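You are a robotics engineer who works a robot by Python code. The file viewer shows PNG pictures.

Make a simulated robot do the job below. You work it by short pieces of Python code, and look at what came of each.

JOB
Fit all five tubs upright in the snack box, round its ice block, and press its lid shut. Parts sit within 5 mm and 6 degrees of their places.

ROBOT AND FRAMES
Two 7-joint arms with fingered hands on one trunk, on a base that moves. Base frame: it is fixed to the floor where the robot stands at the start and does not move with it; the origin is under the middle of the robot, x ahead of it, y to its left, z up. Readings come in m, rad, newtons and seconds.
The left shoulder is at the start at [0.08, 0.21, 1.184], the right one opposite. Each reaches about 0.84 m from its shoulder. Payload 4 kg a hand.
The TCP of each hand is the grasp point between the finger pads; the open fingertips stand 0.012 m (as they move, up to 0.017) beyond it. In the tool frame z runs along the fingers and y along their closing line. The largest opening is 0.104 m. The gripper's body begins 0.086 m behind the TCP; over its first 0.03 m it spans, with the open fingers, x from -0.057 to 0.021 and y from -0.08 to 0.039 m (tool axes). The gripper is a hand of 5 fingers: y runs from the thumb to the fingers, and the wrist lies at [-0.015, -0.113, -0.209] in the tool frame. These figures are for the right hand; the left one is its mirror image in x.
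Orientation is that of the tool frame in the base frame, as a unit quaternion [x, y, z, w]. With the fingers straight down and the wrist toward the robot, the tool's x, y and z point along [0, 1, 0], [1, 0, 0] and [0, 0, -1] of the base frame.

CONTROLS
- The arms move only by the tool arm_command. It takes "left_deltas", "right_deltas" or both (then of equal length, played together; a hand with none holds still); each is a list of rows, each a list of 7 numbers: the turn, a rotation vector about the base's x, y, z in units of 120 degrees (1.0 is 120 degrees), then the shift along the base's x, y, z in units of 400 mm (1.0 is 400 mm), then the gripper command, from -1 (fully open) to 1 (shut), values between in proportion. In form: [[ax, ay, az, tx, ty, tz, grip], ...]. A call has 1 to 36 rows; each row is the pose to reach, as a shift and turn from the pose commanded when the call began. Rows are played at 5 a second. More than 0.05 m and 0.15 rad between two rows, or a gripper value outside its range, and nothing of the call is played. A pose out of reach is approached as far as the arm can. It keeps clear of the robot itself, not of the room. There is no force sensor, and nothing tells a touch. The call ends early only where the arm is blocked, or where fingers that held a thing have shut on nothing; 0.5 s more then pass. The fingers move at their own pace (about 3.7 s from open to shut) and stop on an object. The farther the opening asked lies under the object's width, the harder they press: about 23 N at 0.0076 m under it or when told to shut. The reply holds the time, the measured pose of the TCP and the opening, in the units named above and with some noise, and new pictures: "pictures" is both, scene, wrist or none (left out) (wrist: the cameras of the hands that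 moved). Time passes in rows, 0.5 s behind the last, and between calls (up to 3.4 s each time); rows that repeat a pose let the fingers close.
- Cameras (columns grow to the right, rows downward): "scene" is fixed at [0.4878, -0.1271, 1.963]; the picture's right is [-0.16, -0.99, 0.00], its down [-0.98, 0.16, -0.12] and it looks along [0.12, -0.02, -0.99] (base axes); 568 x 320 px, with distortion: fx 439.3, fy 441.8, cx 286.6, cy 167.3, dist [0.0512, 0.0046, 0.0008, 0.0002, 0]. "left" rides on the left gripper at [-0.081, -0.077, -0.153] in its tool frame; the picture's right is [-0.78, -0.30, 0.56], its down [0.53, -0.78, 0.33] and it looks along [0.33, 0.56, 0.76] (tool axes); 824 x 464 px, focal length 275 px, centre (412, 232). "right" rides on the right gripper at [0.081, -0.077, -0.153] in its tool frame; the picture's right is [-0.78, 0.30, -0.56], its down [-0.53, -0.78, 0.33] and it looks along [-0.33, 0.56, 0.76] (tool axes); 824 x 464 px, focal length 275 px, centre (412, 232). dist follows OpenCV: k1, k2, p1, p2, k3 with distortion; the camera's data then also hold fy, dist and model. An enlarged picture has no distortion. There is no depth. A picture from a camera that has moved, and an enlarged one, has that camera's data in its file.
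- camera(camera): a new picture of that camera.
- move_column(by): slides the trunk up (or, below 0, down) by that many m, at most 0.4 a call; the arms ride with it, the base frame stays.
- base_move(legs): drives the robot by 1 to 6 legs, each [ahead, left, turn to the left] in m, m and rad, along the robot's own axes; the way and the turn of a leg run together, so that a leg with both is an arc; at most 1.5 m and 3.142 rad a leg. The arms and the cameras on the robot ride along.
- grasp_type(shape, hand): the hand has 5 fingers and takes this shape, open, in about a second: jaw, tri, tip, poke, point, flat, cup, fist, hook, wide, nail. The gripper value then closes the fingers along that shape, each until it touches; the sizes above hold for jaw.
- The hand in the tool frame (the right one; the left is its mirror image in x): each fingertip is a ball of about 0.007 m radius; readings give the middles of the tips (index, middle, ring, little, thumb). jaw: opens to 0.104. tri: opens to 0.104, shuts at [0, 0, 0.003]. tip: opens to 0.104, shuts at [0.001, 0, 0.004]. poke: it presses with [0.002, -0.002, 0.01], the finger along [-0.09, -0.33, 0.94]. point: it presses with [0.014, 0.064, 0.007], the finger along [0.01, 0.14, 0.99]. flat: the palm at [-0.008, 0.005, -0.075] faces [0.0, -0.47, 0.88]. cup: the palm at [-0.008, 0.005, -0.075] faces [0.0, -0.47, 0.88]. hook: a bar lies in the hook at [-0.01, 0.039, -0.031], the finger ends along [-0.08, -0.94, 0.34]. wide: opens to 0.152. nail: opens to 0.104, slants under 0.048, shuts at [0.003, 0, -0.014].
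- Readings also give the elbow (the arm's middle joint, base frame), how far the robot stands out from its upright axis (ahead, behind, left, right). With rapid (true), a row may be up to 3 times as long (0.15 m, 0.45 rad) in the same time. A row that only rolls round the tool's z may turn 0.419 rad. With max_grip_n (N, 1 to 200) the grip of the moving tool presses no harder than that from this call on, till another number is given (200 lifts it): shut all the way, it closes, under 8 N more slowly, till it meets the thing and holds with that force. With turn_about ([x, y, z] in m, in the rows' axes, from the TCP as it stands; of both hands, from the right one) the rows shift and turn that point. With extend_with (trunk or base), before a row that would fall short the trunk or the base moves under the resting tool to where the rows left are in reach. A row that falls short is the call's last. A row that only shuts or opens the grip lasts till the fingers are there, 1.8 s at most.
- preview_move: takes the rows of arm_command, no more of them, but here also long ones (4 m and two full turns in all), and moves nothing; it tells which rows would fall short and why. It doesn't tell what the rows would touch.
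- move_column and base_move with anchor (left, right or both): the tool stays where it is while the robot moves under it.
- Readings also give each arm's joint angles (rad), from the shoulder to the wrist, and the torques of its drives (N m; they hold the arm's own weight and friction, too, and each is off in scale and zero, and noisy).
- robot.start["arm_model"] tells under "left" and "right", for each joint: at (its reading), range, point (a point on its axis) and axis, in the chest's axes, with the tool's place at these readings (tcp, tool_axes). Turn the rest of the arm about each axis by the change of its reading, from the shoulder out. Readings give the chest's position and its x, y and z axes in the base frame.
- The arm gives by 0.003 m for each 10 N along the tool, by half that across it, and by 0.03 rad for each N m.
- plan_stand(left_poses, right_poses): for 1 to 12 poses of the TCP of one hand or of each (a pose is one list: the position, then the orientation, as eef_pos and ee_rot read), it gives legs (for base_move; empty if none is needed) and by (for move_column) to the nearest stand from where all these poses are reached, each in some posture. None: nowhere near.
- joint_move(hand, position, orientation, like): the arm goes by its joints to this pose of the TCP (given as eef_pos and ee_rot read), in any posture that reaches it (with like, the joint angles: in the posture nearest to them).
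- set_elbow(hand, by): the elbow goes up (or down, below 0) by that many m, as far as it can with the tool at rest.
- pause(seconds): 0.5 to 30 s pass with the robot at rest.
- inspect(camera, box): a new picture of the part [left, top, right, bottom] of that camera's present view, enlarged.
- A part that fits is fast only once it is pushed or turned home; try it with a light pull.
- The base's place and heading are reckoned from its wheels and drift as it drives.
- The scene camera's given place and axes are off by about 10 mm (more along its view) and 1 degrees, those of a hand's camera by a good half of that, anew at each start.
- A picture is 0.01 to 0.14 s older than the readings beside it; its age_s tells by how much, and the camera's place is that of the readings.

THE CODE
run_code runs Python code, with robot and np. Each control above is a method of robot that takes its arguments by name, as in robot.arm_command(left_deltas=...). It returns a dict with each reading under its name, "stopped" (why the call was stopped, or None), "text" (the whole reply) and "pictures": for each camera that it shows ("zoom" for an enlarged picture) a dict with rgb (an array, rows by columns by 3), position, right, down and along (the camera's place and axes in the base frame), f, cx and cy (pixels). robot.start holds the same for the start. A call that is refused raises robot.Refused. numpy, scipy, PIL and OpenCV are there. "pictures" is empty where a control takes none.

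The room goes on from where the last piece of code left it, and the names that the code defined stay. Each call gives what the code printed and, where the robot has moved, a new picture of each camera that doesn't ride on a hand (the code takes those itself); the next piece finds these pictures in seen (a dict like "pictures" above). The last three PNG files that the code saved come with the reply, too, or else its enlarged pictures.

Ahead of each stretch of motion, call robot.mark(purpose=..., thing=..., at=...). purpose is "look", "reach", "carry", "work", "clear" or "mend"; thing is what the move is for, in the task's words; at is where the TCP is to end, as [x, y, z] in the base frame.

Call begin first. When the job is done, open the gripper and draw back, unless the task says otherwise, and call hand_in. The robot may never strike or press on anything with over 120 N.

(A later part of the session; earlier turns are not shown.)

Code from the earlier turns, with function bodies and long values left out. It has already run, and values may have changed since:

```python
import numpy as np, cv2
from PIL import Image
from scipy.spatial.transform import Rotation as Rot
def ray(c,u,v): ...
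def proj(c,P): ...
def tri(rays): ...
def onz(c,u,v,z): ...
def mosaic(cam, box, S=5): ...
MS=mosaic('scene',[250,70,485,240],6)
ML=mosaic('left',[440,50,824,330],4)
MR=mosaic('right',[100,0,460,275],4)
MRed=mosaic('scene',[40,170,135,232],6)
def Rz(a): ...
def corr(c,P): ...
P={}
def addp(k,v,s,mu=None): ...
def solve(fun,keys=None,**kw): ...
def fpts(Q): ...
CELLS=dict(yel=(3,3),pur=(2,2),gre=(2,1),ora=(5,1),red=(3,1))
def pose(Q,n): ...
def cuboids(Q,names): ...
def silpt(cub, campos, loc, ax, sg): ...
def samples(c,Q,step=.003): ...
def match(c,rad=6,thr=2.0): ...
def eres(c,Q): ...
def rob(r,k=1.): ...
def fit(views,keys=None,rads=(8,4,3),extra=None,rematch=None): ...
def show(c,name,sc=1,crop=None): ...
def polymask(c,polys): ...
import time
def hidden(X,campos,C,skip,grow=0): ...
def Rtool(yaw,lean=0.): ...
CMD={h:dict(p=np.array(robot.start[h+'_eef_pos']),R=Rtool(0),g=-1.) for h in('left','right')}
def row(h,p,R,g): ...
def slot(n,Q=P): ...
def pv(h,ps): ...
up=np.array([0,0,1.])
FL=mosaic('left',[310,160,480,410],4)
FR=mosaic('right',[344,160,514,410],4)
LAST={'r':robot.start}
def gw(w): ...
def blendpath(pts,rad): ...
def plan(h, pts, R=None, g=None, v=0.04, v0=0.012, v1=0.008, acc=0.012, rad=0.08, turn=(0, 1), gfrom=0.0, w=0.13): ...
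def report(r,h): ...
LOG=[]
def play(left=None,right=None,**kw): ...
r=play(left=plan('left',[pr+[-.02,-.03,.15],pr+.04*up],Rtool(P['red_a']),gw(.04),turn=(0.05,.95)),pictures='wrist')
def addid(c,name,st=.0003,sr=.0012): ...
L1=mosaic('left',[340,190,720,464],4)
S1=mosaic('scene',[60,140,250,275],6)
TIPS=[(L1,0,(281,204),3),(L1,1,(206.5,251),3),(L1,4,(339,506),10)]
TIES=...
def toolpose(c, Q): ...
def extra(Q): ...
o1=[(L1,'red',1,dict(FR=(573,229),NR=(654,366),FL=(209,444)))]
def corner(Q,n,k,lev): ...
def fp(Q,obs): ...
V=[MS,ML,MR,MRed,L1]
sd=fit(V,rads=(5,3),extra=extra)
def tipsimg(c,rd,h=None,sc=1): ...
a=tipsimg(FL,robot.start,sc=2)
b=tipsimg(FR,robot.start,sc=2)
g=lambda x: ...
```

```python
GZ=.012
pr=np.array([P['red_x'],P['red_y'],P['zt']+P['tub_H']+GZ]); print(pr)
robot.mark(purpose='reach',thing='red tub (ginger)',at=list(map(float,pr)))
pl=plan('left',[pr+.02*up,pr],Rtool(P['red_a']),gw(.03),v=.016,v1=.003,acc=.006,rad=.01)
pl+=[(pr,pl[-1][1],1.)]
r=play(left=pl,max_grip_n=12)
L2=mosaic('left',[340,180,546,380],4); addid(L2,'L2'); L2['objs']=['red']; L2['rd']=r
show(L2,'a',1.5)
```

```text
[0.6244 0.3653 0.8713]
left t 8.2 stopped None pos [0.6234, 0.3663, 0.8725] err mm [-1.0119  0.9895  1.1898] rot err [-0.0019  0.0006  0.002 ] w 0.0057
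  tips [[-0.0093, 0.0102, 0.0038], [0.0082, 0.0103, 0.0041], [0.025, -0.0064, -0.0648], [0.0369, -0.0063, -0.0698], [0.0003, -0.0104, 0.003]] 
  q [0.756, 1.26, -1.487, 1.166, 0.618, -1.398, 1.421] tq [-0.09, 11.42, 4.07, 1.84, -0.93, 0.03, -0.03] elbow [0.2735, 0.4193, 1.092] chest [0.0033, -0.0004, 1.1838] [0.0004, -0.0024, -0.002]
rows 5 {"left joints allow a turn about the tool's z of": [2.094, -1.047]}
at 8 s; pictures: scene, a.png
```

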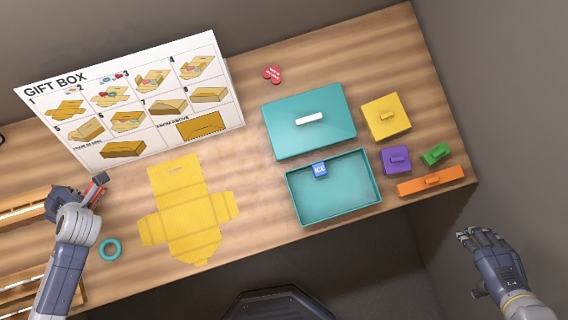

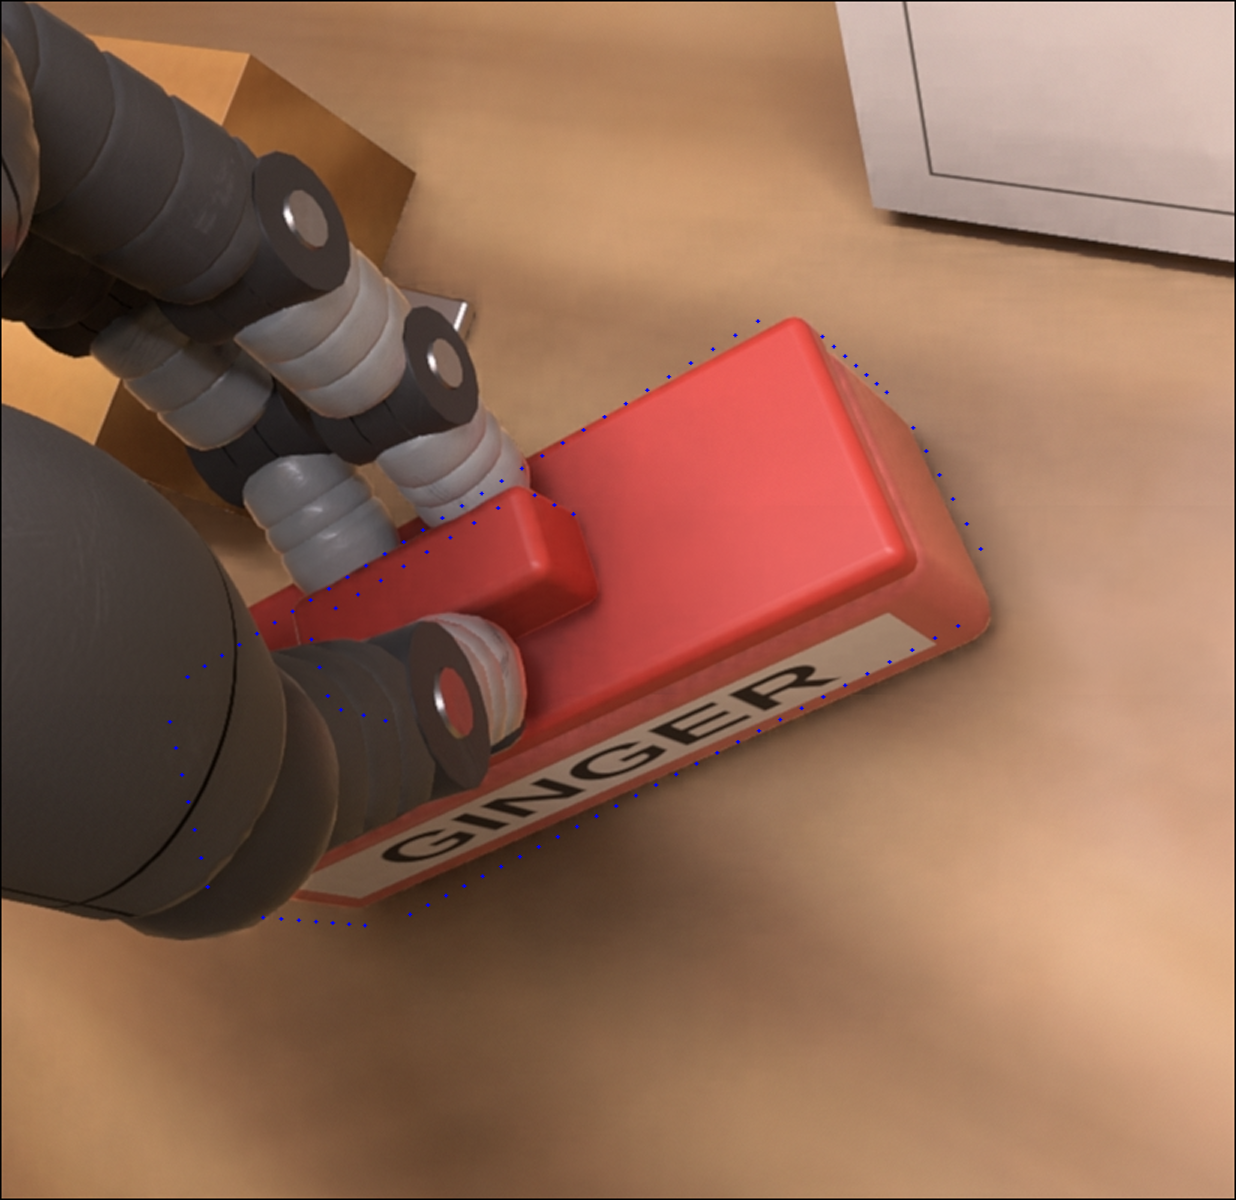

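```python
HM=[np.array(p,float)/6+[340,180] for p in([(-900,-100),(60,-100),(280,150),(350,240),(470,320),(535,470),(530,490),(430,530),(400,545),(310,595),(240,510),(180,470),(90,360),(0,350),(-900,400)],[(-2040,400),(0,400),(130,470),(275,650),(440,610),(520,650),(525,720),(480,790),(340,850),(250,930),(150,945),(0,910),(-250,850),(-700,1500),(-700,1700),(-2040,1700)])]
HMR=None
def handmask(c,grow=10):
    S=c['f']/275.4
    ps=HM if c['cam']=='left' else (HMR or [np.c_[824-p[:,0],p[:,1]] for p in HM])
    polymask(c,[(p-[412,232])*S+[c['cx'],c['cy']] for p in ps]); c['mask']=cv2.dilate(c['mask'].astype(np.uint8),np.ones((2*grow+1,)*2,np.uint8))>0
def newobj(name,o,R,free=True):
    a=np.arctan2(R[1,0],R[0,0]); w=Rot.from_matrix(Rz(a).T@R).as_rotvec()
    addp(name+'_x',o[0],.01);addp(name+'_y',o[1],.01);addp(name+'_a',a+w[2],.1);addp(name+'_z',o[2]-P['zt'],.005)
    ks=[name+'_'+k for k in('x','y','a')]
    if free: addp(name+'_rx',w[0],.05);addp(name+'_ry',w[1],.05); ks+=[name+'_'+k for k in('z','rx','ry')]
    return ks
def pp(ks,sd): print({k:(round(float(P[k]),4),round(float(sd[k]),4)) for k in ks})
ks=newobj('red2',*pose(P,'red')); L2['objs']=['red2']; handmask(L2)
P['red2_a']-=.05
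sd=fit([L2],ks,rads=(12,6,3)); pp(ks,sd)
def inhand(c,n):
    p,R=toolpose(c,P); o,Ro=pose(P,n); return R.T@(o-p),R.T@Ro
IH=inhand(L2,'red2'); print(IH)
show(L2,'a',1.5)
```

```text
fit [(55, 0.21)]
{'red2_x': (0.624, 0.0002), 'red2_y': (0.3665, 0.0003), 'red2_a': (0.8636, 0.0047), 'red2_z': (-0.0011, 0.0008), 'red2_rx': (-0.0163, 0.0083), 'red2_ry': (0.058, 0.0118)}
(array([-0.0004,  0.0006,  0.0517]), array([[-0.081 ,  0.9967,  0.0109],
       [ 0.9951,  0.0802,  0.0572],
       [ 0.0562,  0.0155, -0.9983]]))
at 8 s; pictures: a.png
```

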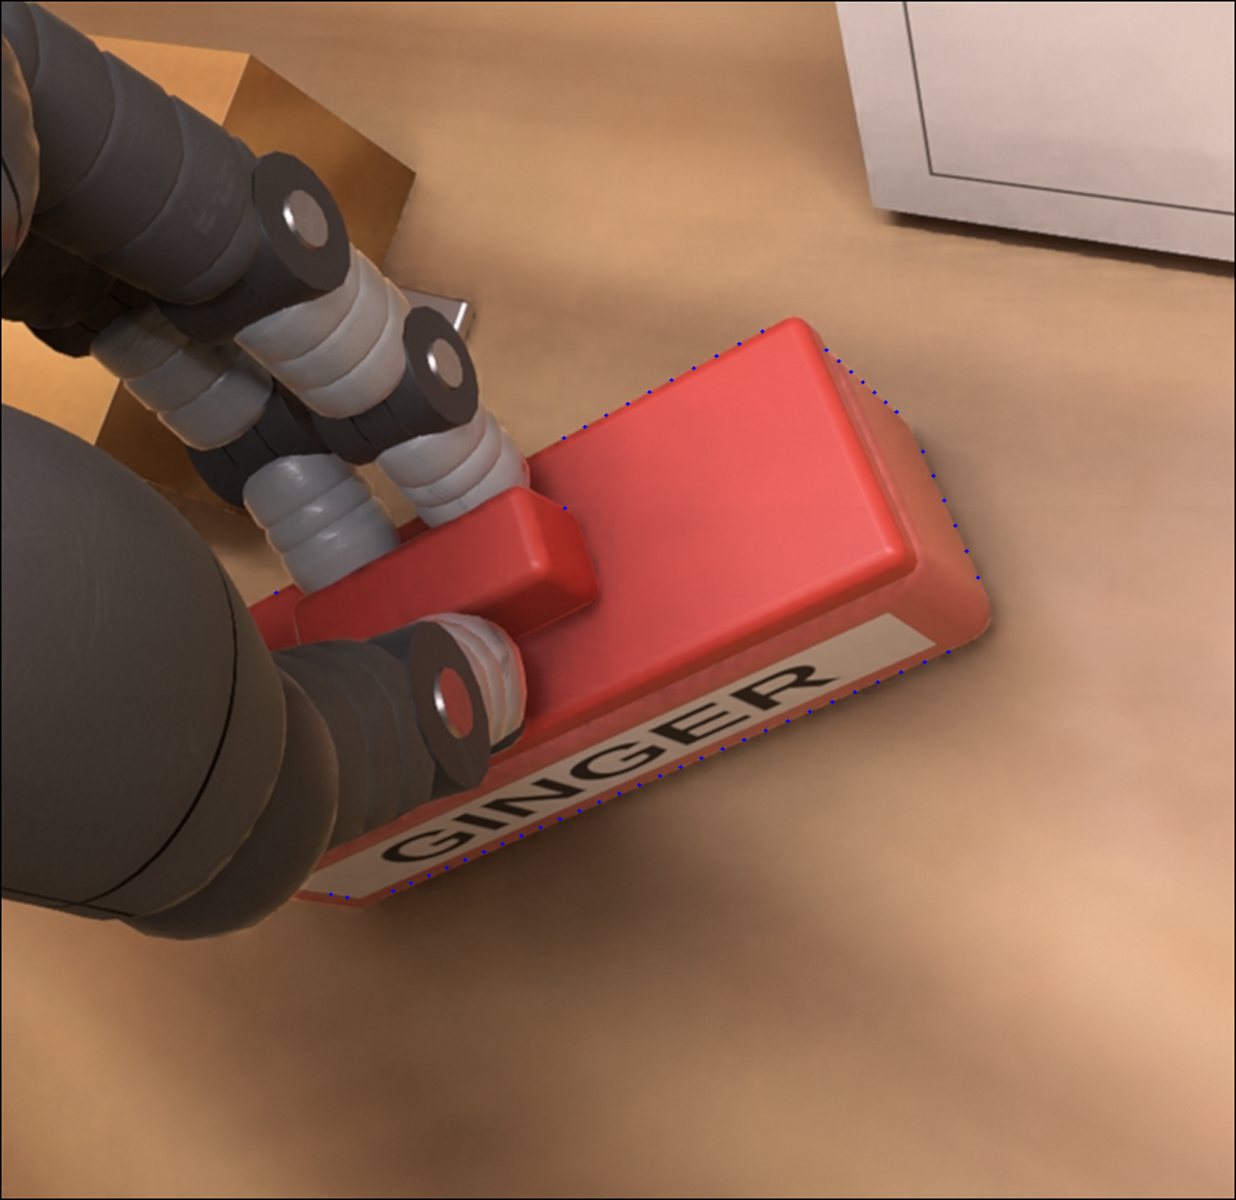

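```python
s,a=slot('red')
def toolfor(IH,o,R): 
    Rt=R@IH[1].T; return o-Rt@IH[0],Rt
HOV=P['box_H']-P['floor']+.012
ph=s+(HOV+.0505)*up; Rh=Rtool(a+.08)
p0=CMD['left']['p']
pl=plan('left',[p0+[0,0,.085],ph+[0,.01,.035],ph],Rh,1.,v=.035,v0=.004,acc=.007,rad=[.05,.05],turn=(.07,.95))
pvw=robot.preview_move(left_deltas=[row('left',*q) for q in pl]); print(len(pl),pvw['text'][:300])
if 'every row is in reach' in pvw:
    robot.mark(purpose='carry',thing='red tub (ginger)',at=list(map(float,s+.0505*up)))
    r=play(left=pl,pictures='wrist')
    Image.fromarray(r['pictures']['left']['rgb']).resize((1648,928),Image.LANCZOS).save('a.png')
```

```text
25 every row is in reach
left fingertips at the last pose, as now bent (base frame): [[0.525, -0.178, 0.93], [0.543, -0.175, 0.93], [0.554, -0.153, 0.999], [0.565, -0.151, 1.004], [0.529, -0.155, 0.931]]
left t 10.7 stopped stopped in row 10 (left hand): the held thing left the tool; the commanded pose is now the measured one pos [0.5925, 0.1954, 0.9621] err mm [ 59.4334 362.1623  28.2821] rot err [0.0022 0.0003 1.5317] w 0.0
  tips [[-0.0088, 0.0027, 0.0041], [0.009, 0.0023, 0.0028], [0.0241, -0.0069, -0.0577], [0.0361, -0.0084, -0.0641], [0.0002, -0.0027, 0.0028]] 
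  q [0.712, 1.377, -1.41, 1.567, 0.824, -1.386, 1.033] tq [-0.38, 9.83, 4.45, 0.85, -0.69, 0.27, -0.07] elbow [0.29, 0.4171, 1.1225] chest [0.0021, 0.0003, 1.1837] [0.0004, -0.0024, -0.002]
rows 25 {"left joints allow a turn about the tool's z of": [2.443, -2.094], 'stopped in row 10 (left hand)': 'the held thing left the tool; the commanded pose is now the measured one'}
at 11 s; pictures: scene, a.png
```

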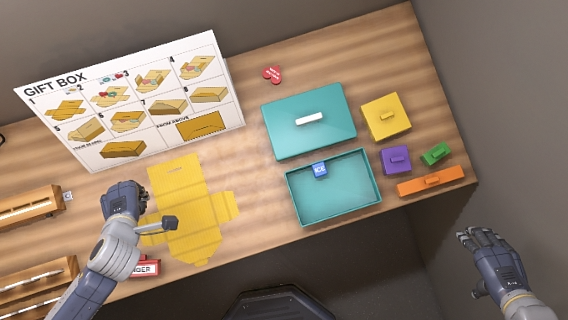

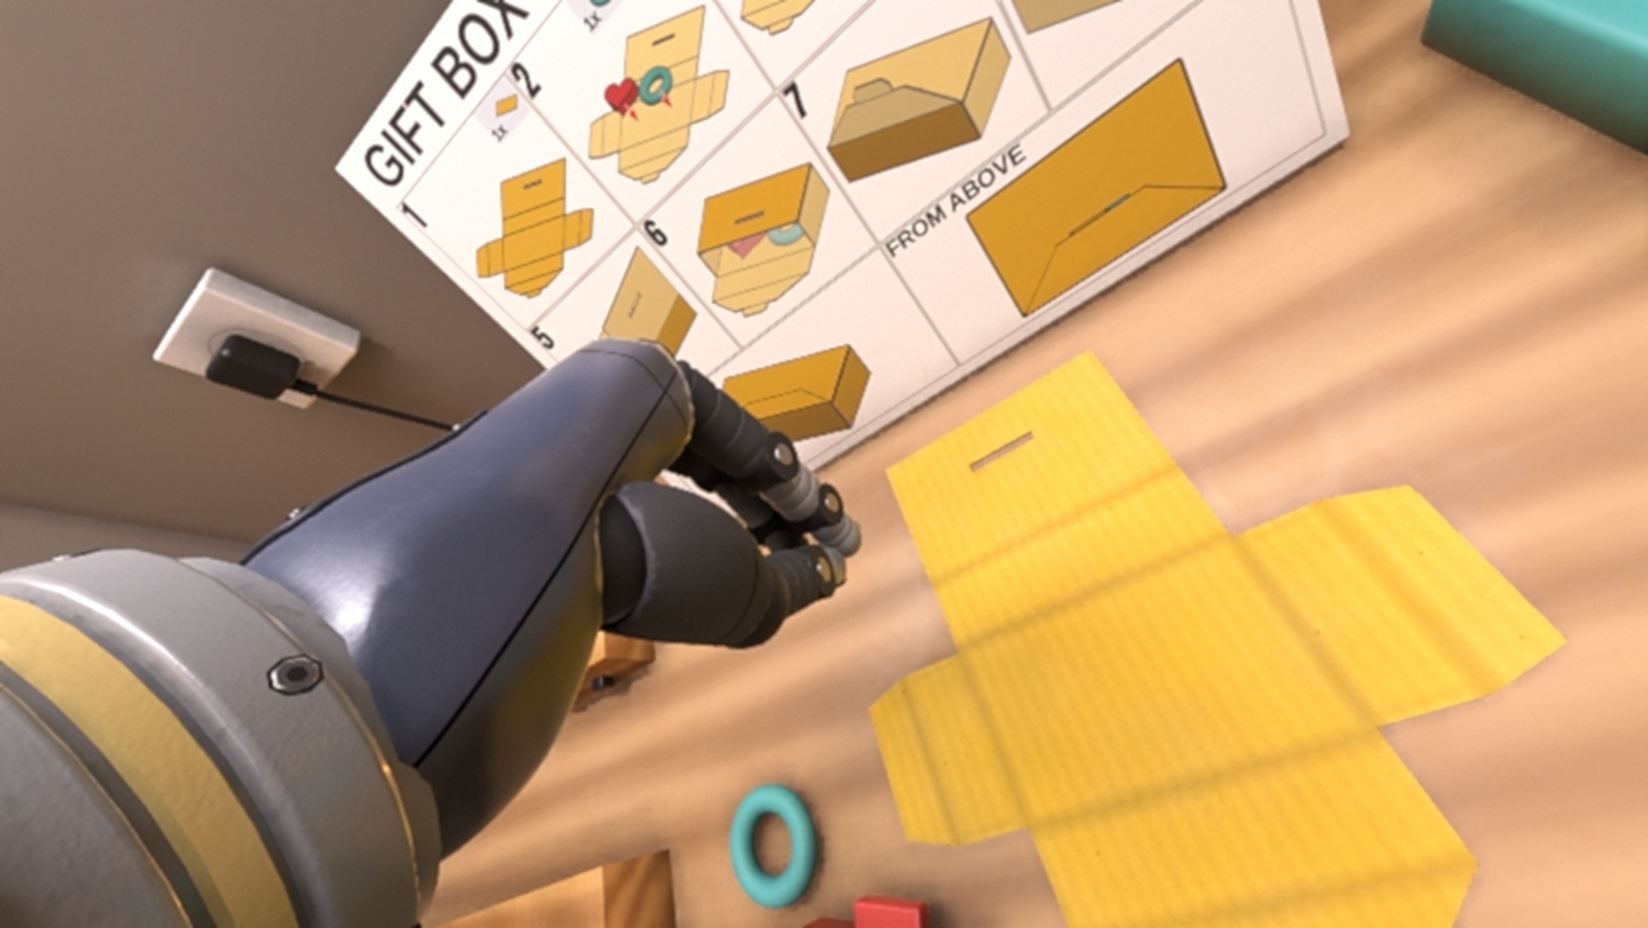

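```python
def sync(h):
    r=LAST['r']; CMD[h]['p']=np.array(r[h+'_eef_pos']); CMD[h]['R']=Rot.from_quat(r[h+'_ee_rot']).as_matrix()
sync('left'); print(CMD['left'])
print(LOG[-2]['text']); print(LOG[-1]['text'])
S2=mosaic('scene',[85,190,245,300],6)
Image.fromarray(S2['rgb']).resize((1440,990),Image.LANCZOS).save('a.png')
Image.fromarray(g(tipsimg(L2,L2['rd'],sc=4)[700:2300,400:1900])).save('b.png')
L3=mosaic('left',[340,160,824,464],4); addid(L3,'L3'); L3['rd']=LAST['r']; L3['objs']=[]
Image.fromarray(tipsimg(L3,L3['rd'])).save('c.png')
```

```text
{'p': array([0.5925, 0.1954, 0.9621]), 'R': array([[-0.1984,  0.9801, -0.0015],
       [ 0.9801,  0.1984,  0.0013],
       [ 0.0015, -0.0013, -1.    ]]), 'g': 1.0}
time_s: 8.2
left_eef_pos: [0.6234, 0.3663, 0.8725]
left_ee_rot: [0.308, 0.951, -0.001, 0.0]
left_gripper_width: 0.0057
left_shape: tri
left_fingertips: [[-0.0093, 0.0102, 0.0038], [0.0082, 0.0103, 0.0041], [0.025, -0.0064, -0.0648], [0.0369, -0.0063, -0.0698], [0.0003, -0.0104, 0.003]]
left_joint angles: [0.756, 1.26, -1.487, 1.166, 0.618, -1.398, 1.421]
left_joint torques: [-0.09, 11.42, 4.07, 1.84, -0.93, 0.03, -0.03]
left_elbow: [0.2735, 0.4193, 1.092]
right_eef_pos: [0.358, -0.4714, 1.0579]
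right_ee_rot: [0.707, 0.707, 0.0, -0.002]
right_gripper_width: 0.1039
right_shape: jaw
right_fingertips: [[0.0065, 0.0583, 0.003], [-0.0117, 0.0586, 0.0034], [-0.028, 0.0589, -0.0001], [-0.0426, 0.0566, -0.0192], [0.0002, -0.0597, 0.0019]]
right_joint angles: [1.393, 0.972, -0.435, 1.841, 1.065, -2.012, -0.216]
right_joint torques: [-0.12, 10.1, 1.76, 1.55, 0.22, 0.75, -0.01]
right_elbow: [0.1139, -0.4461, 1.0013]
left joints allow a turn about the tool's z of: [2.094, -1.047]
trunk travel left (down, up): [-0.559, 0.281]
robot x, y, heading: [0.0004, -0.0024, -0.002]
stands out: [0.664, 0.27, 0.49, 0.534]
chest position: [0.0033, -0.0004, 1.1838]
chest axes: [[1.0, 0.0, -0.0024], [0.0, 1.0, 0.0003], [0.0024, -0.0003, 1.0]]
time_s: 10.7
left_eef_pos: [0.5925, 0.1954, 0.9621]
left_ee_rot: [0.633, 0.774, 0.0, -0.001]
left_gripper_width: 0.0
left_shape: tri
left_fingertips: [[-0.0088, 0.0027, 0.0041], [0.009, 0.0023, 0.0028], [0.0241, -0.0069, -0.0577], [0.0361, -0.0084, -0.0641], [0.0002, -0.0027, 0.0028]]
left_joint angles: [0.712, 1.377, -1.41, 1.567, 0.824, -1.386, 1.033]
left_joint torques: [-0.38, 9.83, 4.45, 0.85, -0.69, 0.27, -0.07]
left_elbow: [0.29, 0.4171, 1.1225]
right_eef_pos: [0.358, -0.4718, 1.0578]
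right_ee_rot: [0.707, 0.707, 0.0, -0.002]
right_gripper_width: 0.1039
right_shape: jaw
right_fingertips: [[0.0065, 0.0583, 0.003], [-0.0117, 0.0586, 0.0034], [-0.028, 0.0589, -0.0001], [-0.0426, 0.0566, -0.0192], [0.0002, -0.0597, 0.0019]]
right_joint angles: [1.393, 0.977, -0.435, 1.84, 1.066, -2.014, -0.215]
right_joint torques: [0.18, 10.04, 1.81, 1.81, 0.21, 0.8, -0.03]
right_elbow: [0.1133, -0.4458, 0.9995]
left joints allow a turn about the tool's z of: [2.443, -2.094]
trunk travel left (down, up): [-0.558, 0.282]
robot x, y, heading: [0.0004, -0.0024, -0.002]
stands out: [0.636, 0.27, 0.489, 0.534]
chest position: [0.0021, 0.0003, 1.1837]
chest axes: [[1.0, 0.0, -0.0023], [0.0, 1.0, 0.0006], [0.0023, -0.0006, 1.0]]
stopped in row 10 (left hand): the held thing left the tool; the commanded pose is now the measured one
at 11 s; pictures: a.png, b.png, c.png
```

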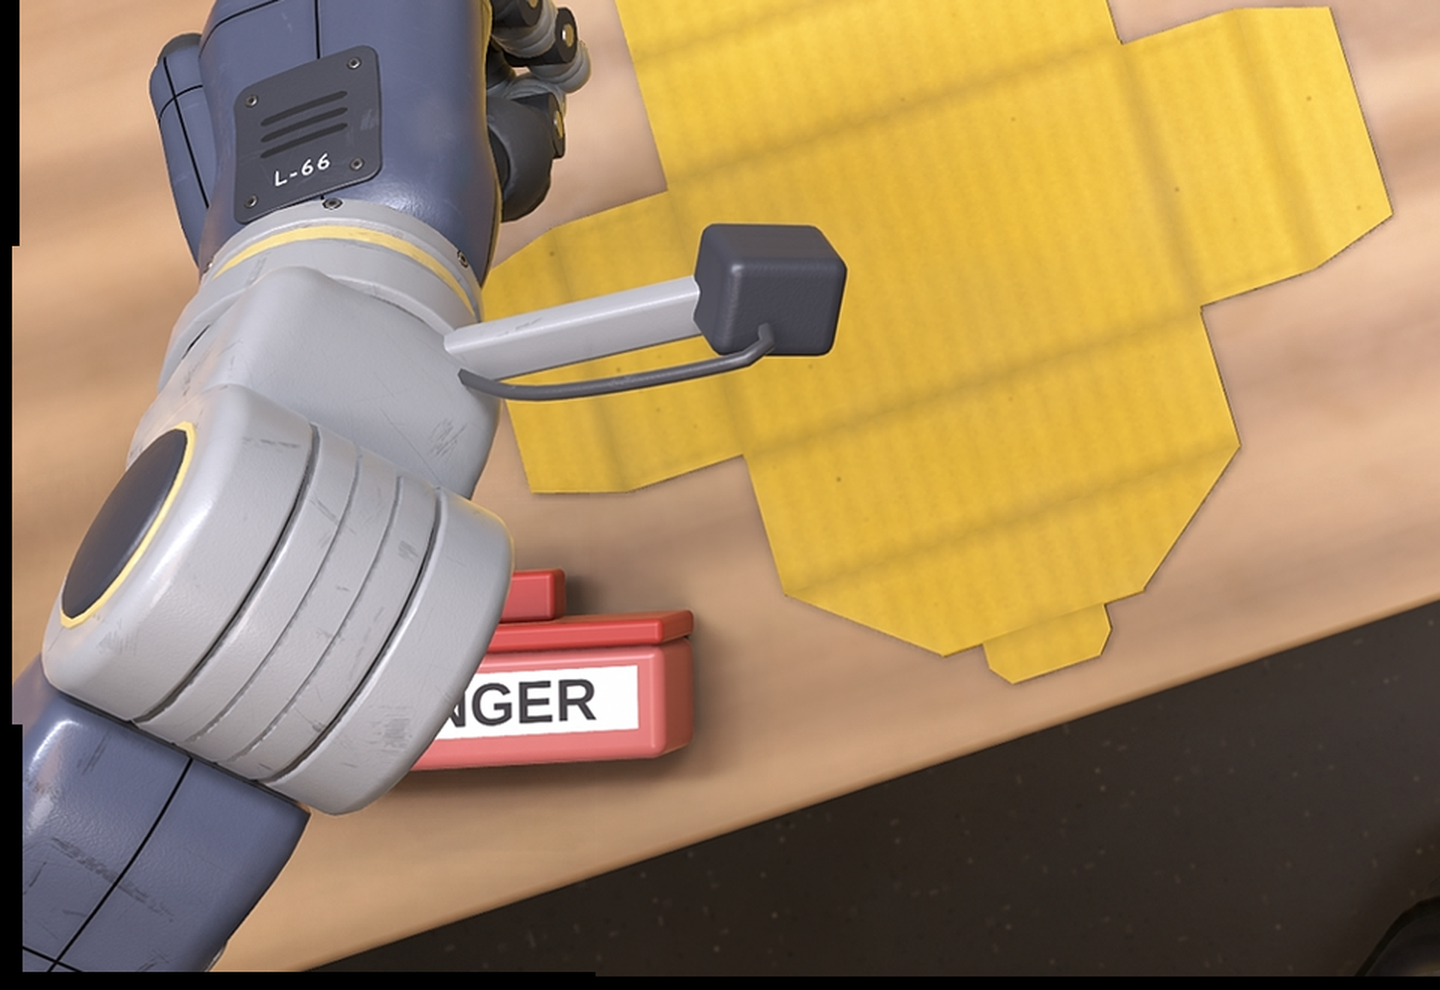

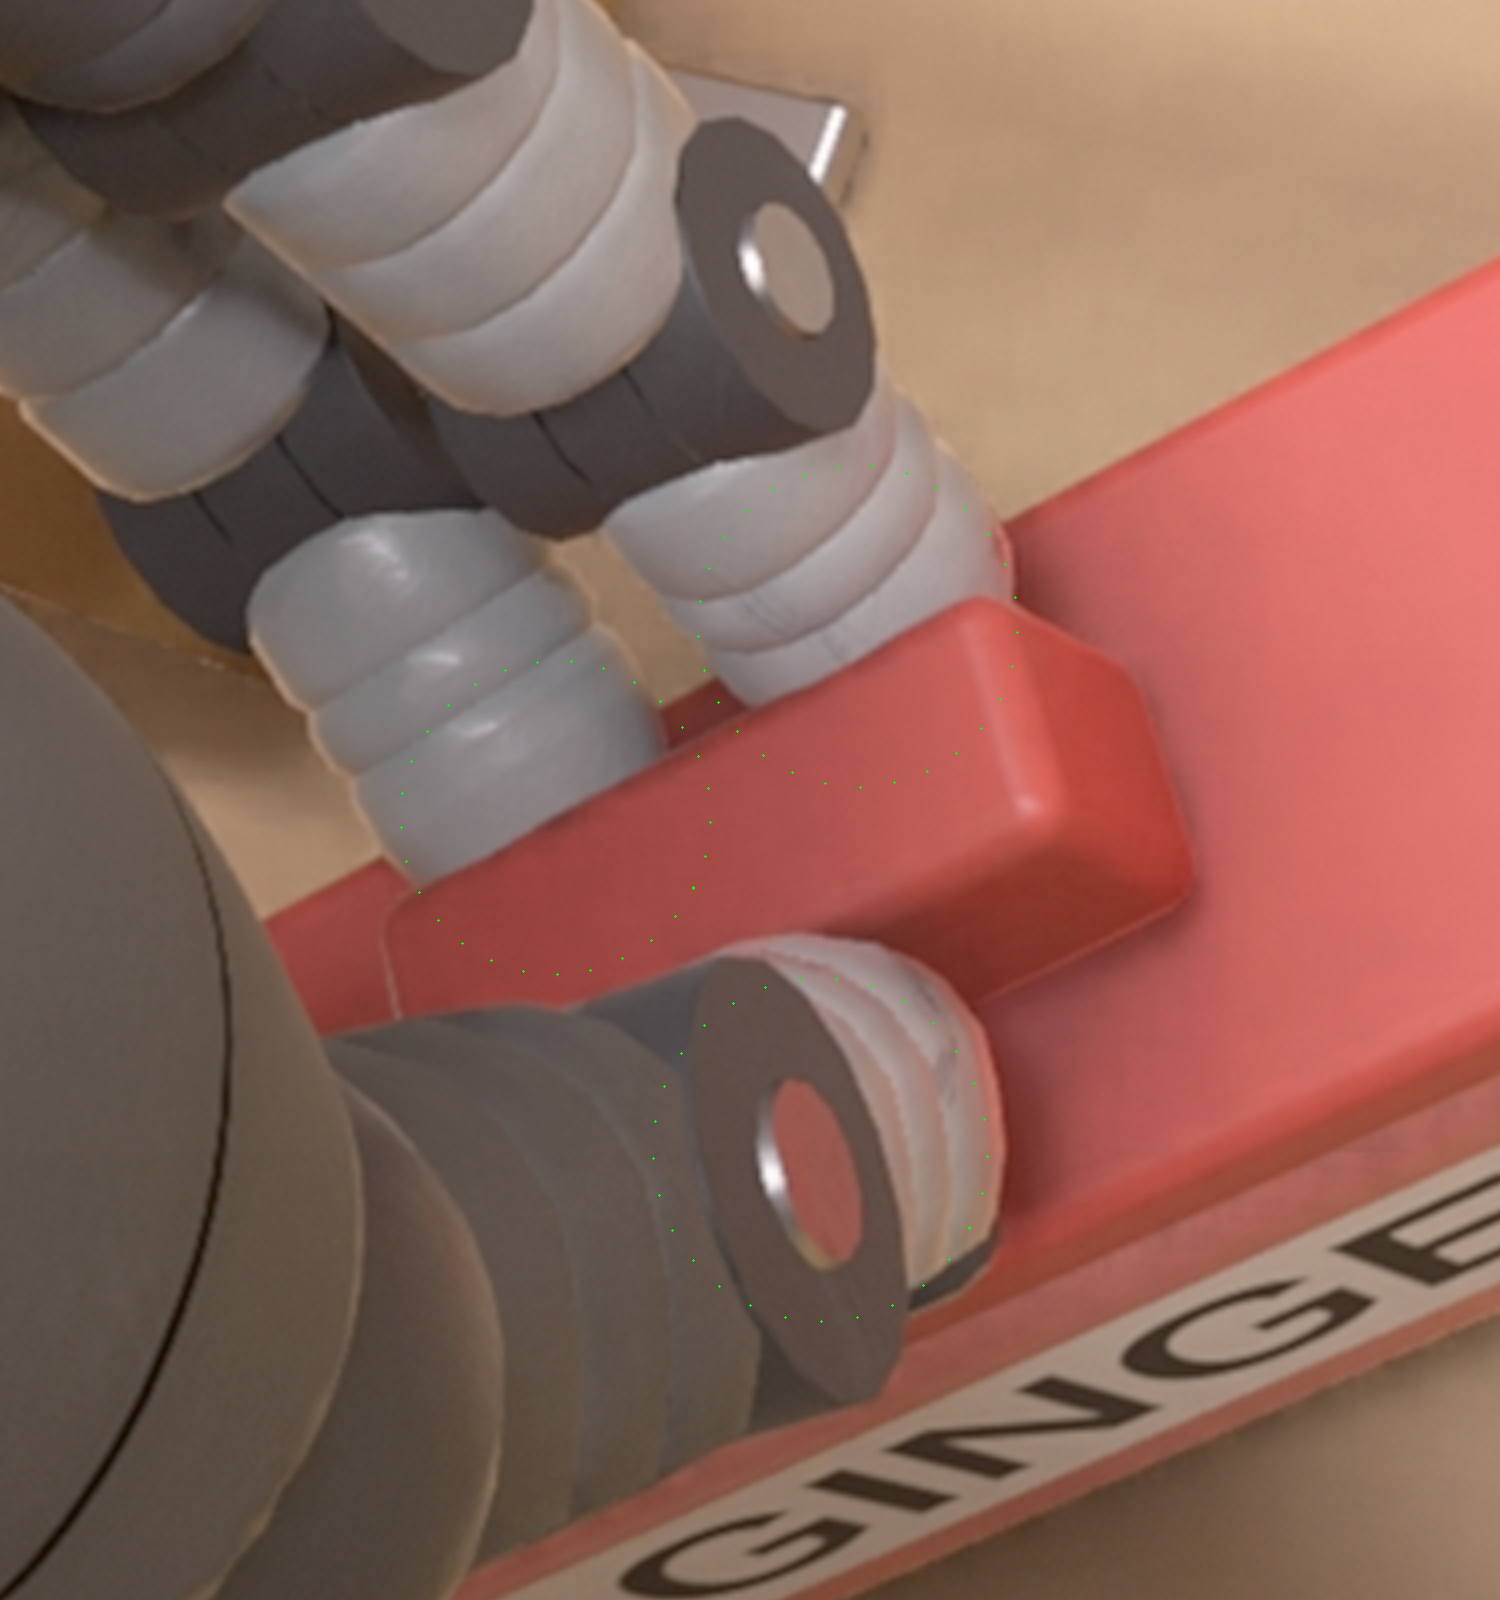

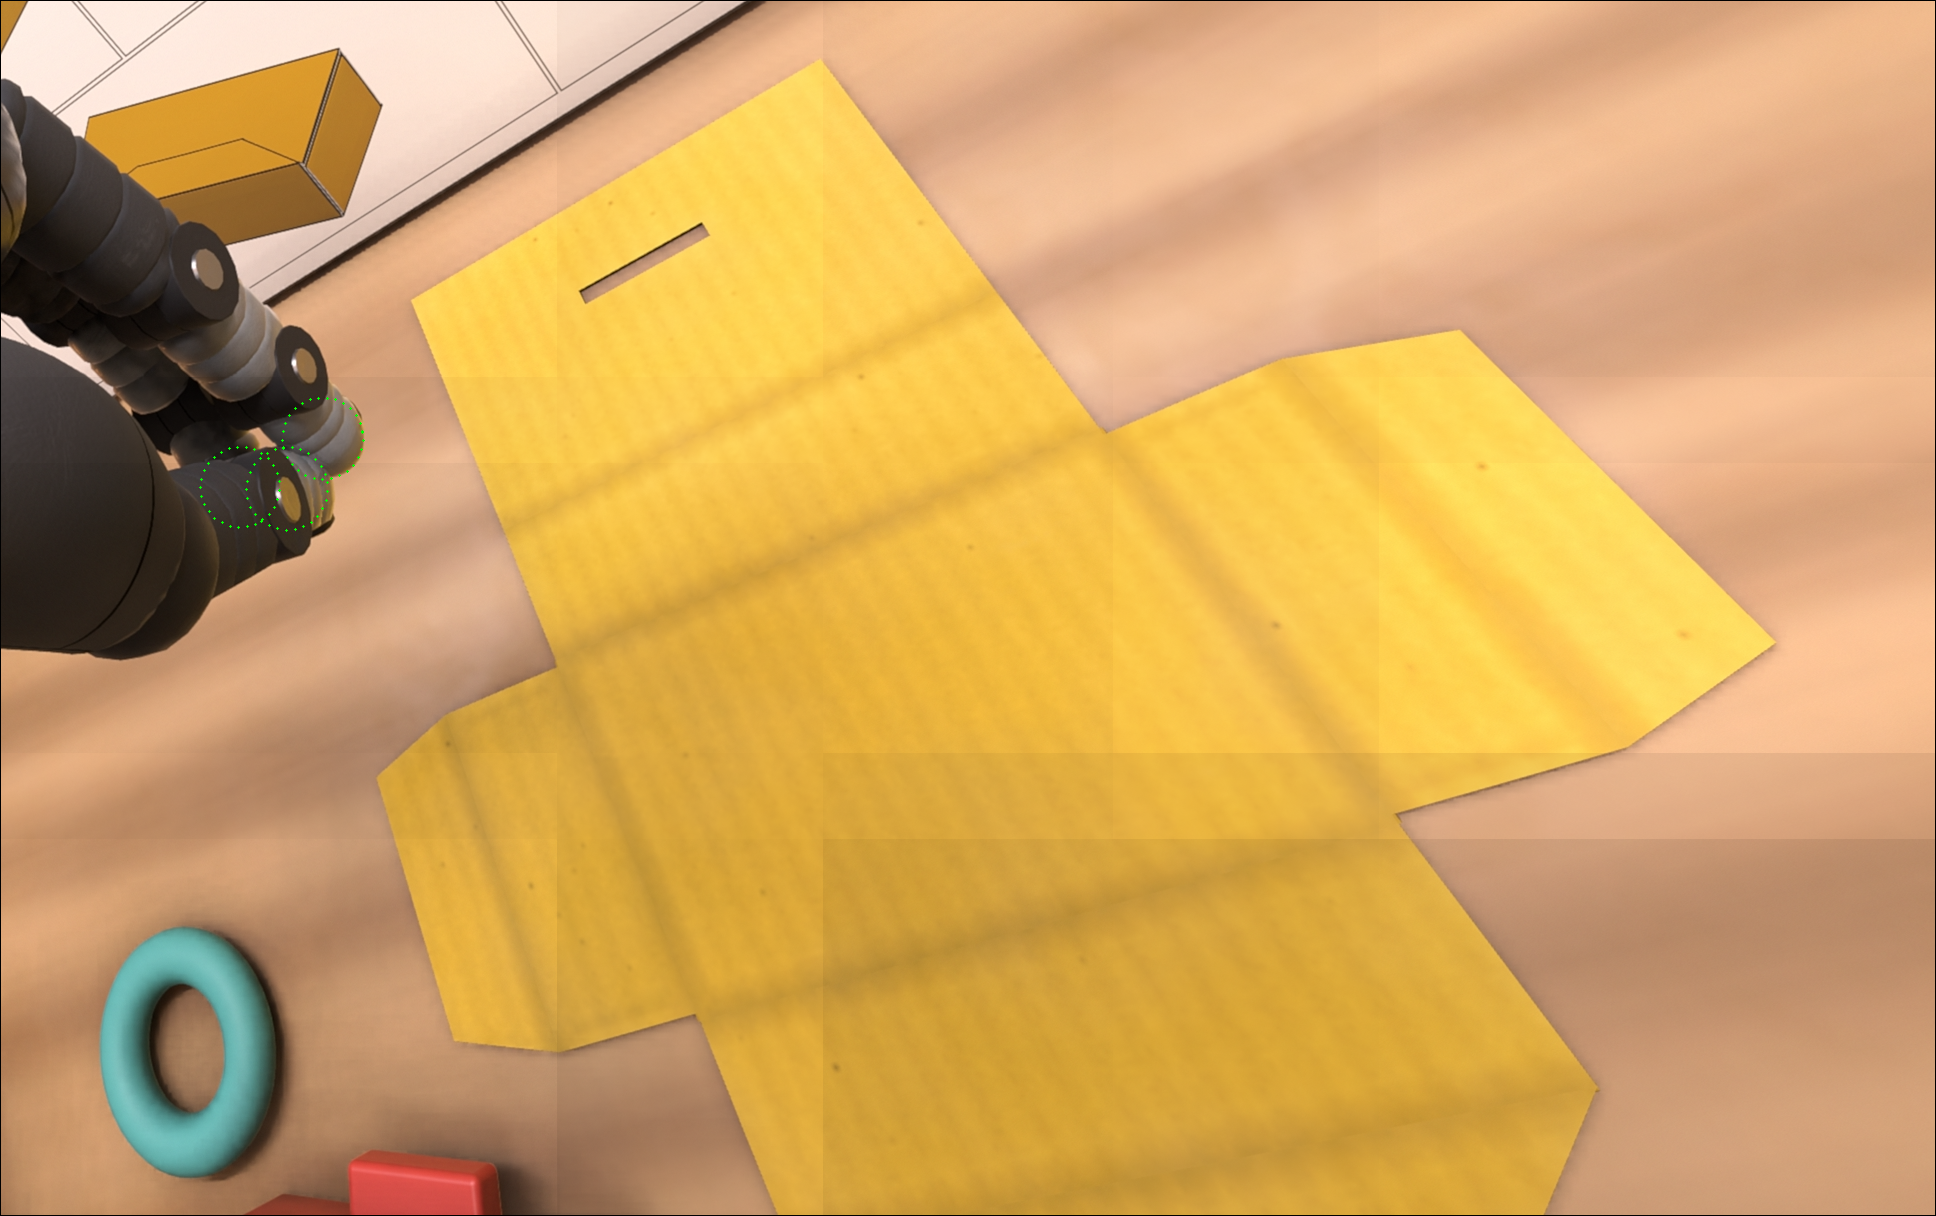

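```python
cardp=[((821,58),(820,73)),((411,300),(523,167)),((1106,433),(898,329)),((1460,330),(1035,305)),((1776,643),(1078,443)),((1395,813),(950,505)),((1597,1087),(977,597)),((696,1014),(646,603)),((454,1040),(504,628)),((377,777),(465,488)),((557,666),(595,427))]
def sub(c,uv,ch=2,w=5):
    lab=cv2.cvtColor(c['rgb'].astype(np.float32)/255,cv2.COLOR_RGB2Lab)[...,ch].copy()
    q=cv2.cornerSubPix(lab,np.array([[uv]],np.float32),(w,w),(1,1),(3,40,.01))[0,0]+.5
    return tuple(q) if np.linalg.norm(q-.5-uv)<2.5 else (uv[0]+.5,uv[1]+.5)
CARD=[[(L3,sub(L3,a,w=7)),(S1,sub(S1,b))] for a,b in cardp]
CARD[1].append((L1,sub(L1,(1394,497),w=7))); CARD[3].append((ML,sub(ML,(37,992)))); CARD[9].append((L1,sub(L1,(779,1081))))
TIES=[[(L1,(859.5,64.5)),(S1,(272.5,110.5))],[(L1,(1395.5,265.5)),(S1,(476.5,96.5)),(L3,(343.5,216))],[(L1,(1381.5,47.5)),(S1,(414.5,44.5)),(L3,(243,139.5))],[(S1,(502.5,6)),(L3,(340,49))],[(S1,(525.5,38.5)),(L3,(381.5,105.5))],
 [(L1,(336.5,142.5)),(MRed,(140.5,92.5)),(L2,(415.5/1.5,174.5/1.5))],[(L1,(262.5,351.5)),(MRed,(176.5,232.5))],[(L1,(645.5,156.5)),(L2,(931.5/1.5,174.5/1.5))]]
def extra(Q):
    r=[]; cache={}
    def cc(c):
        if id(c) not in cache: cache[id(c)]=corr(c,Q)
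        return cache[id(c)]
    for c,i,uv,s in TIPS:
        p,R=toolpose(c,Q); r+=list((proj(cc(c),p+R@c['rd'][c['cam']+'_fingertips'][i])[0]-uv)/s)
    for j,t in enumerate(CARD+TIES):
        A=np.zeros((3,3));b=np.zeros(3)
        for c,uv in t:
            o,d=ray(cc(c),*uv); M=np.eye(3)-np.outer(d,d);A+=M;b+=M@o
        X=np.linalg.solve(A,b)
        for c,uv in t: r+=list((proj(cc(c),X)[0]-uv)/.8)
        if j<len(CARD): r.append((X[2]-Q['zt']-Q['card'])/.0015)
    return rob(np.array(r),2)
addp('card',.001,.0005)
_cub0=cuboids
for n,(l,h,z) in dict(red=(.08,.02,.016),yel=(.08,.02,.016),ora=(.08,.02,.016),pur=(.054,.02,.016),gre=(.054,.02,.016)).items():
    addp('lab'+n+'L',l,.01);addp('lab'+n+'H',h,.005)
addp('labZ',.016,.003); addp('labO',.0002,.0002); addp('bodyH',.031,.002); addp('cap',.0055,.0005)
def cuboids(Q,names):
    C=_cub0(Q,names)
    for n in names:
        t=n[:3]
        if t in CELLS:
            o,R=pose(Q,n); W=CELLS[t][1]*Q['u']-Q['gap']-2*Q['ins']
            b=C[n,'body']; C[n,'body']=(o+R[:,2]*Q['bodyH']/2,R,np.r_[b[2][:2],Q['bodyH']/2],b[3])
            C[n,'lab']=(o+R@np.array([-W/2-Q['labO'],0,Q['labZ']]),R,np.array([1e-5,Q['lab'+t+'L']/2,Q['lab'+t+'H']/2]),0.)
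    return C
def onface(c,n,uv):
    o,R=pose(P,n); t=n[:3]; W=CELLS[t][1]*P['u']-P['gap']; a,d=ray(corr(c,P),*uv); a=(a-o)@R; d=d@R
    return a+d*(-W/2-a[0])/d[0]
for c,n,uvs in[(L1,'red',[(636,393),(660,407)]),(MR,'ora',[(1031,841),(1016,856),(1221,933),(1204,947)]),(MR,'pur',[(967,661),(953,687),(1077,734),(1061,758)]),(MR,'yel',[(1034,518),(1198,606),(1184,626)]),(MR,'gre',[(1193,806),(1177,820)])]:
    print(n,[onface(c,n,uv) for uv in uvs])
```

```text
red [array([-0.016 , -0.0428,  0.0238]), array([-0.016 , -0.0428,  0.0071])]
ora [array([-0.016 ,  0.0451,  0.0234]), array([-0.016 ,  0.0448,  0.008 ]), array([-0.016 , -0.0451,  0.0247]), array([-0.016, -0.047,  0.008])]
pur [array([-0.033 ,  0.0264,  0.0245]), array([-0.033 ,  0.0249,  0.0051]), array([-0.033 , -0.0257,  0.0258]), array([-0.033 , -0.0279,  0.006 ])]
yel [array([-0.0499,  0.0428,  0.0239]), array([-0.0499, -0.0423,  0.0259]), array([-0.0499, -0.0443,  0.0097])]
gre [array([-0.016 ,  0.0261,  0.0243]), array([-0.016 ,  0.0254,  0.0094])]
at 11 s; pictures: none, as the robot has not moved
```

```python
for n,(l,h) in dict(red=(.0856,.0167),ora=(.091,.016),pur=(.0525,.0196),yel=(.0856,.0165),gre=(.0525,.015)).items():
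    P['lab'+n+'L']=l;P['lab'+n+'H']=h
P['labZ']=.0157
def hidden(X,campos,C,skip,grow=0):
    hid=np.zeros(len(X),bool)
    for k,(o,R,h,r) in C.items():
        if k==skip or h[0]<1e-4: continue
        g=-.0004 if (skip is not None and k[0]==skip[0]) else grow
        a=(campos-o)@R; d=(X-campos)@R; d[np.abs(d)<1e-12]=1e-12
        t1=(-(h+g)-a)/d;t2=((h+g)-a)/d
        tn=np.minimum(t1,t2).max(1);tf=np.maximum(t1,t2).min(1)
        hid|=(tn<tf)&(tn<1)&(tf>0)
    return hid
polymask(L2,[np.array(p)/1.5 for p in([(0,0),(60,0),(280,150),(350,240),(470,320),(545,465),(525,478),(430,520),(385,542),(310,580),(240,510),(180,470),(90,360),(0,350)],[(0,390),(140,460),(280,635),(440,600),(530,640),(535,720),(490,800),(345,860),(255,940),(150,955),(0,920)])])
V=[MS,ML,MR,MRed,L1,L2]
t0=time.time()
sd=fit(V,rads=(6,3,2.5),extra=extra); print(time.time()-t0)
pp(list(P),sd); print(np.round(extra(P),1))
print(inhand(L2,'red2'))
show(L2,'a',2,(100,150,750,700)); show(MR,'b',2,(880,320,1400,1000))
```

```text
fit [(1295, 0.14), (1102, 0.18), (1071, 0.13), (162, 0.09), (122, 0.09), (117, 0.06)]
28.78561305999756
{'scene_t0': (-0.0005, 0.0016), 'scene_r0': (0.0052, 0.0019), 'scene_t1': (-0.0057, 0.0021), 'scene_r1': (-0.0084, 0.0012), 'scene_t2': (-0.0018, 0.0017), 'scene_r2': (-0.0089, 0.0021), 'left_t0': (-0.0003, 0.0005), 'left_r0': (-0.0026, 0.0017), 'left_t1': (0.0024, 0.0005), 'left_r1': (0.0067, 0.0015), 'left_t2': (0.0006, 0.0016), 'left_r2': (-0.0088, 0.0019), 'right_t0': (-0.0028, 0.001), 'right_r0': (-0.0021, 0.0019), 'right_t1': (0.0014, 0.001), 'right_r1': (0.0035, 0.0015), 'right_t2': (-0.0012, 0.0018), 'right_r2': (-0.0083, 0.002), 'zt': (0.818, 0.0015), 'box_x': (0.5653, 0.0013), 'box_y': (-0.247, 0.0009), 'box_a': (0.1614, 0.0022), 'box_L': (0.2128, 0.0003), 'box_W': (0.1448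, 0.0002), 'lid_x': (0.7429, 0.0014), 'lid_y': (-0.2147, 0.0011), 'lid_a': (0.1459, 0.0022), 'lid_L': (0.2199, 0.0004), 'lid_W': (0.1524, 0.0004), 'yel_x': (0.7233, 0.0018), 'yel_y': (-0.4127, 0.0012), 'yel_a': (0.2443, 0.0025), 'pur_x': (0.6092, 0.0017), 'pur_y': (-0.4192, 0.0011), 'pur_a': (0.0365, 0.0031), 'gre_x': (0.6098, 0.0019), 'gre_y': (-0.523, 0.0012), 'gre_a': (0.4422, 0.0035), 'ora_x': (0.5445, 0.0018), 'ora_y': (-0.4938, 0.0011), 'ora_a': (0.1615, 0.0022), 'red_x': (0.6251, 0.0005), 'red_y': (0.3679, 0.001), 'red_a': (0.9461, 0.0028), 'box_H': (0.0498, 0.0003), 'lid_H': (0.0356, 0.0005), 'tub_H': (0.0376, 0.0004), 'u': (0.034, 0.0001), 'gap': (0.0018, 0.0001), 'ins': (-0.0, 0.0001), 'cap': (0.0055, 0.0005), 'hL': (0.0333, 0.0003), 'hW': (0.0116, 0.0002), 'hH': (0.0138, 0.0004), 'r_cap': (0.0014, 0.0004), 'r_body': (0.004, 0.0003), 'r_h': (0.0015, 0.0004), 'wall': (0.0037, 0.0001), 'floor': (0.0172, 0.0008), 'r_box': (0.002, 0.0003), 'r_lid': (0.0038, 0.0007), 'lhL': (0.0695, 0.0004), 'lhW': (0.0158, 0.0005), 'lhH': (0.0241, 0.0005), 'r_lh': (0.0034, 0.0008), 'ice_W': (0.0332, 0.0003), 'ice_H': (0.0488, 0.0005), 'r_ice': (0.0028, 0.0007), 'ice_dx': (0.0005, 0.0002), 'ice_dy': (0.0, 0.0001), 'L0_t0': (0.0002, 0.0003), 'L0_r0': (0.0004, 0.001), 'L0_t1': (0.0001, 0.0003), 'L0_r1': (0.0004, 0.001), 'L0_t2': (0.0, 0.0003), 'L0_r2': (0.0006, 0.0009), 'R0_t0': (-0.0, 0.0003), 'R0_r0': (-0.0001, 0.0012), 'R0_t1': (0.0, 0.0003), 'R0_r1': (0.0001, 0.0012), 'R0_t2': (-0.0, 0.0003), 'R0_r2': (-0.0002, 0.0012), 'L1_t0': (-0.0002, 0.0003), 'L1_r0': (0.0016, 0.001), 'L1_t1': (-0.0005, 0.0003), 'L1_r1': (-0.0002, 0.001), 'L1_t2': (-0.0004, 0.0003), 'L1_r2': (-0.0005, 0.0009), 'L2_t0': (-0.0002, 0.0003), 'L2_r0': (-0.0014, 0.001), 'L2_t1': (0.0003, 0.0003), 'L2_r1': (-0.0007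, 0.0011), 'L2_t2': (0.0001, 0.0003), 'L2_r2': (0.0, 0.0012), 'red2_x': (0.6229, 0.0005), 'red2_y': (0.3683, 0.001), 'red2_a': (0.8816, 0.0036), 'red2_z': (0.002, 0.0006), 'red2_rx': (0.0103, 0.0063), 'red2_ry': (0.0327, 0.0058), 'L3_t0': (0.0003, 0.0003), 'L3_r0': (-0.0002, 0.001), 'L3_t1': (-0.0, 0.0003), 'L3_r1': (0.0008, 0.0009), 'L3_t2': (0.0003, 0.0002), 'L3_r2': (-0.0003, 0.0009), 'card': (0.001, 0.0004), 'labredL': (0.0866, 0.0003), 'labredH': (0.0171, 0.0004), 'labyelL': (0.0866, 0.0004), 'labyelH': (0.0173, 0.0004), 'laboraL': (0.0901, 0.0005), 'laboraH': (0.0174, 0.0005), 'labpurL': (0.0526, 0.0004), 'labpurH': (0.0174, 0.0005), 'labgreL': (0.0526, 0.001), 'labgreH': (0.0173, 0.0007), 'labZ': (0.0165, 0.0003), 'labO': (0.0002, 0.0001), 'bodyH': (0.0323, 0.0019)}
[ 0.5  0.2 -0.7  0.3  0.   1.   0.4  0.  -0.2 -0.1  0.6  0.4  0.5 -0.5  0.1  1.5 -0.5  0.3  0.3  0.3 -0.1 -0.2 -0.5 -0.4  0.8  0.5 -0.1 -0.4 -0.2  0.1 -0.
 -0.   0.   0.   0.4 -0.3 -0.9 -0.   0.4 -0.6 -0.  -0.8 -0.1  0.3  0.  -0.5 -0.1  0.3  0.  -0.2 -0.1 -0.1  0.   0.   0.1  0.1 -0.2  0.   0.  -0.4  0.  -0.
 -0.1  0.1  0.1 -0.1 -0.5 -1.  -1.1  0.7  0.3 -0.9  1.2  0.2 -0.4 -0.3 -0.2  1.1 -0.3 -1.   0.3  1.  -0.3  0.6 -0.2 -0.7  0.4 -0.5  0.1  0.6 -0.3 -0.2 -0.9
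  0.2  0.1  0.1  0.7  0.3  0.8 -0.5 -0.4  0.4 -0.1 -0.4  0.2]
(array([0.001 , 0.0018, 0.0524]), array([[-0.0635,  0.9979, -0.0121],
       [ 0.9975,  0.0638,  0.0293],
       [ 0.03  , -0.0102, -0.9995]]))
at 11 s; pictures: a.png, b.png
```

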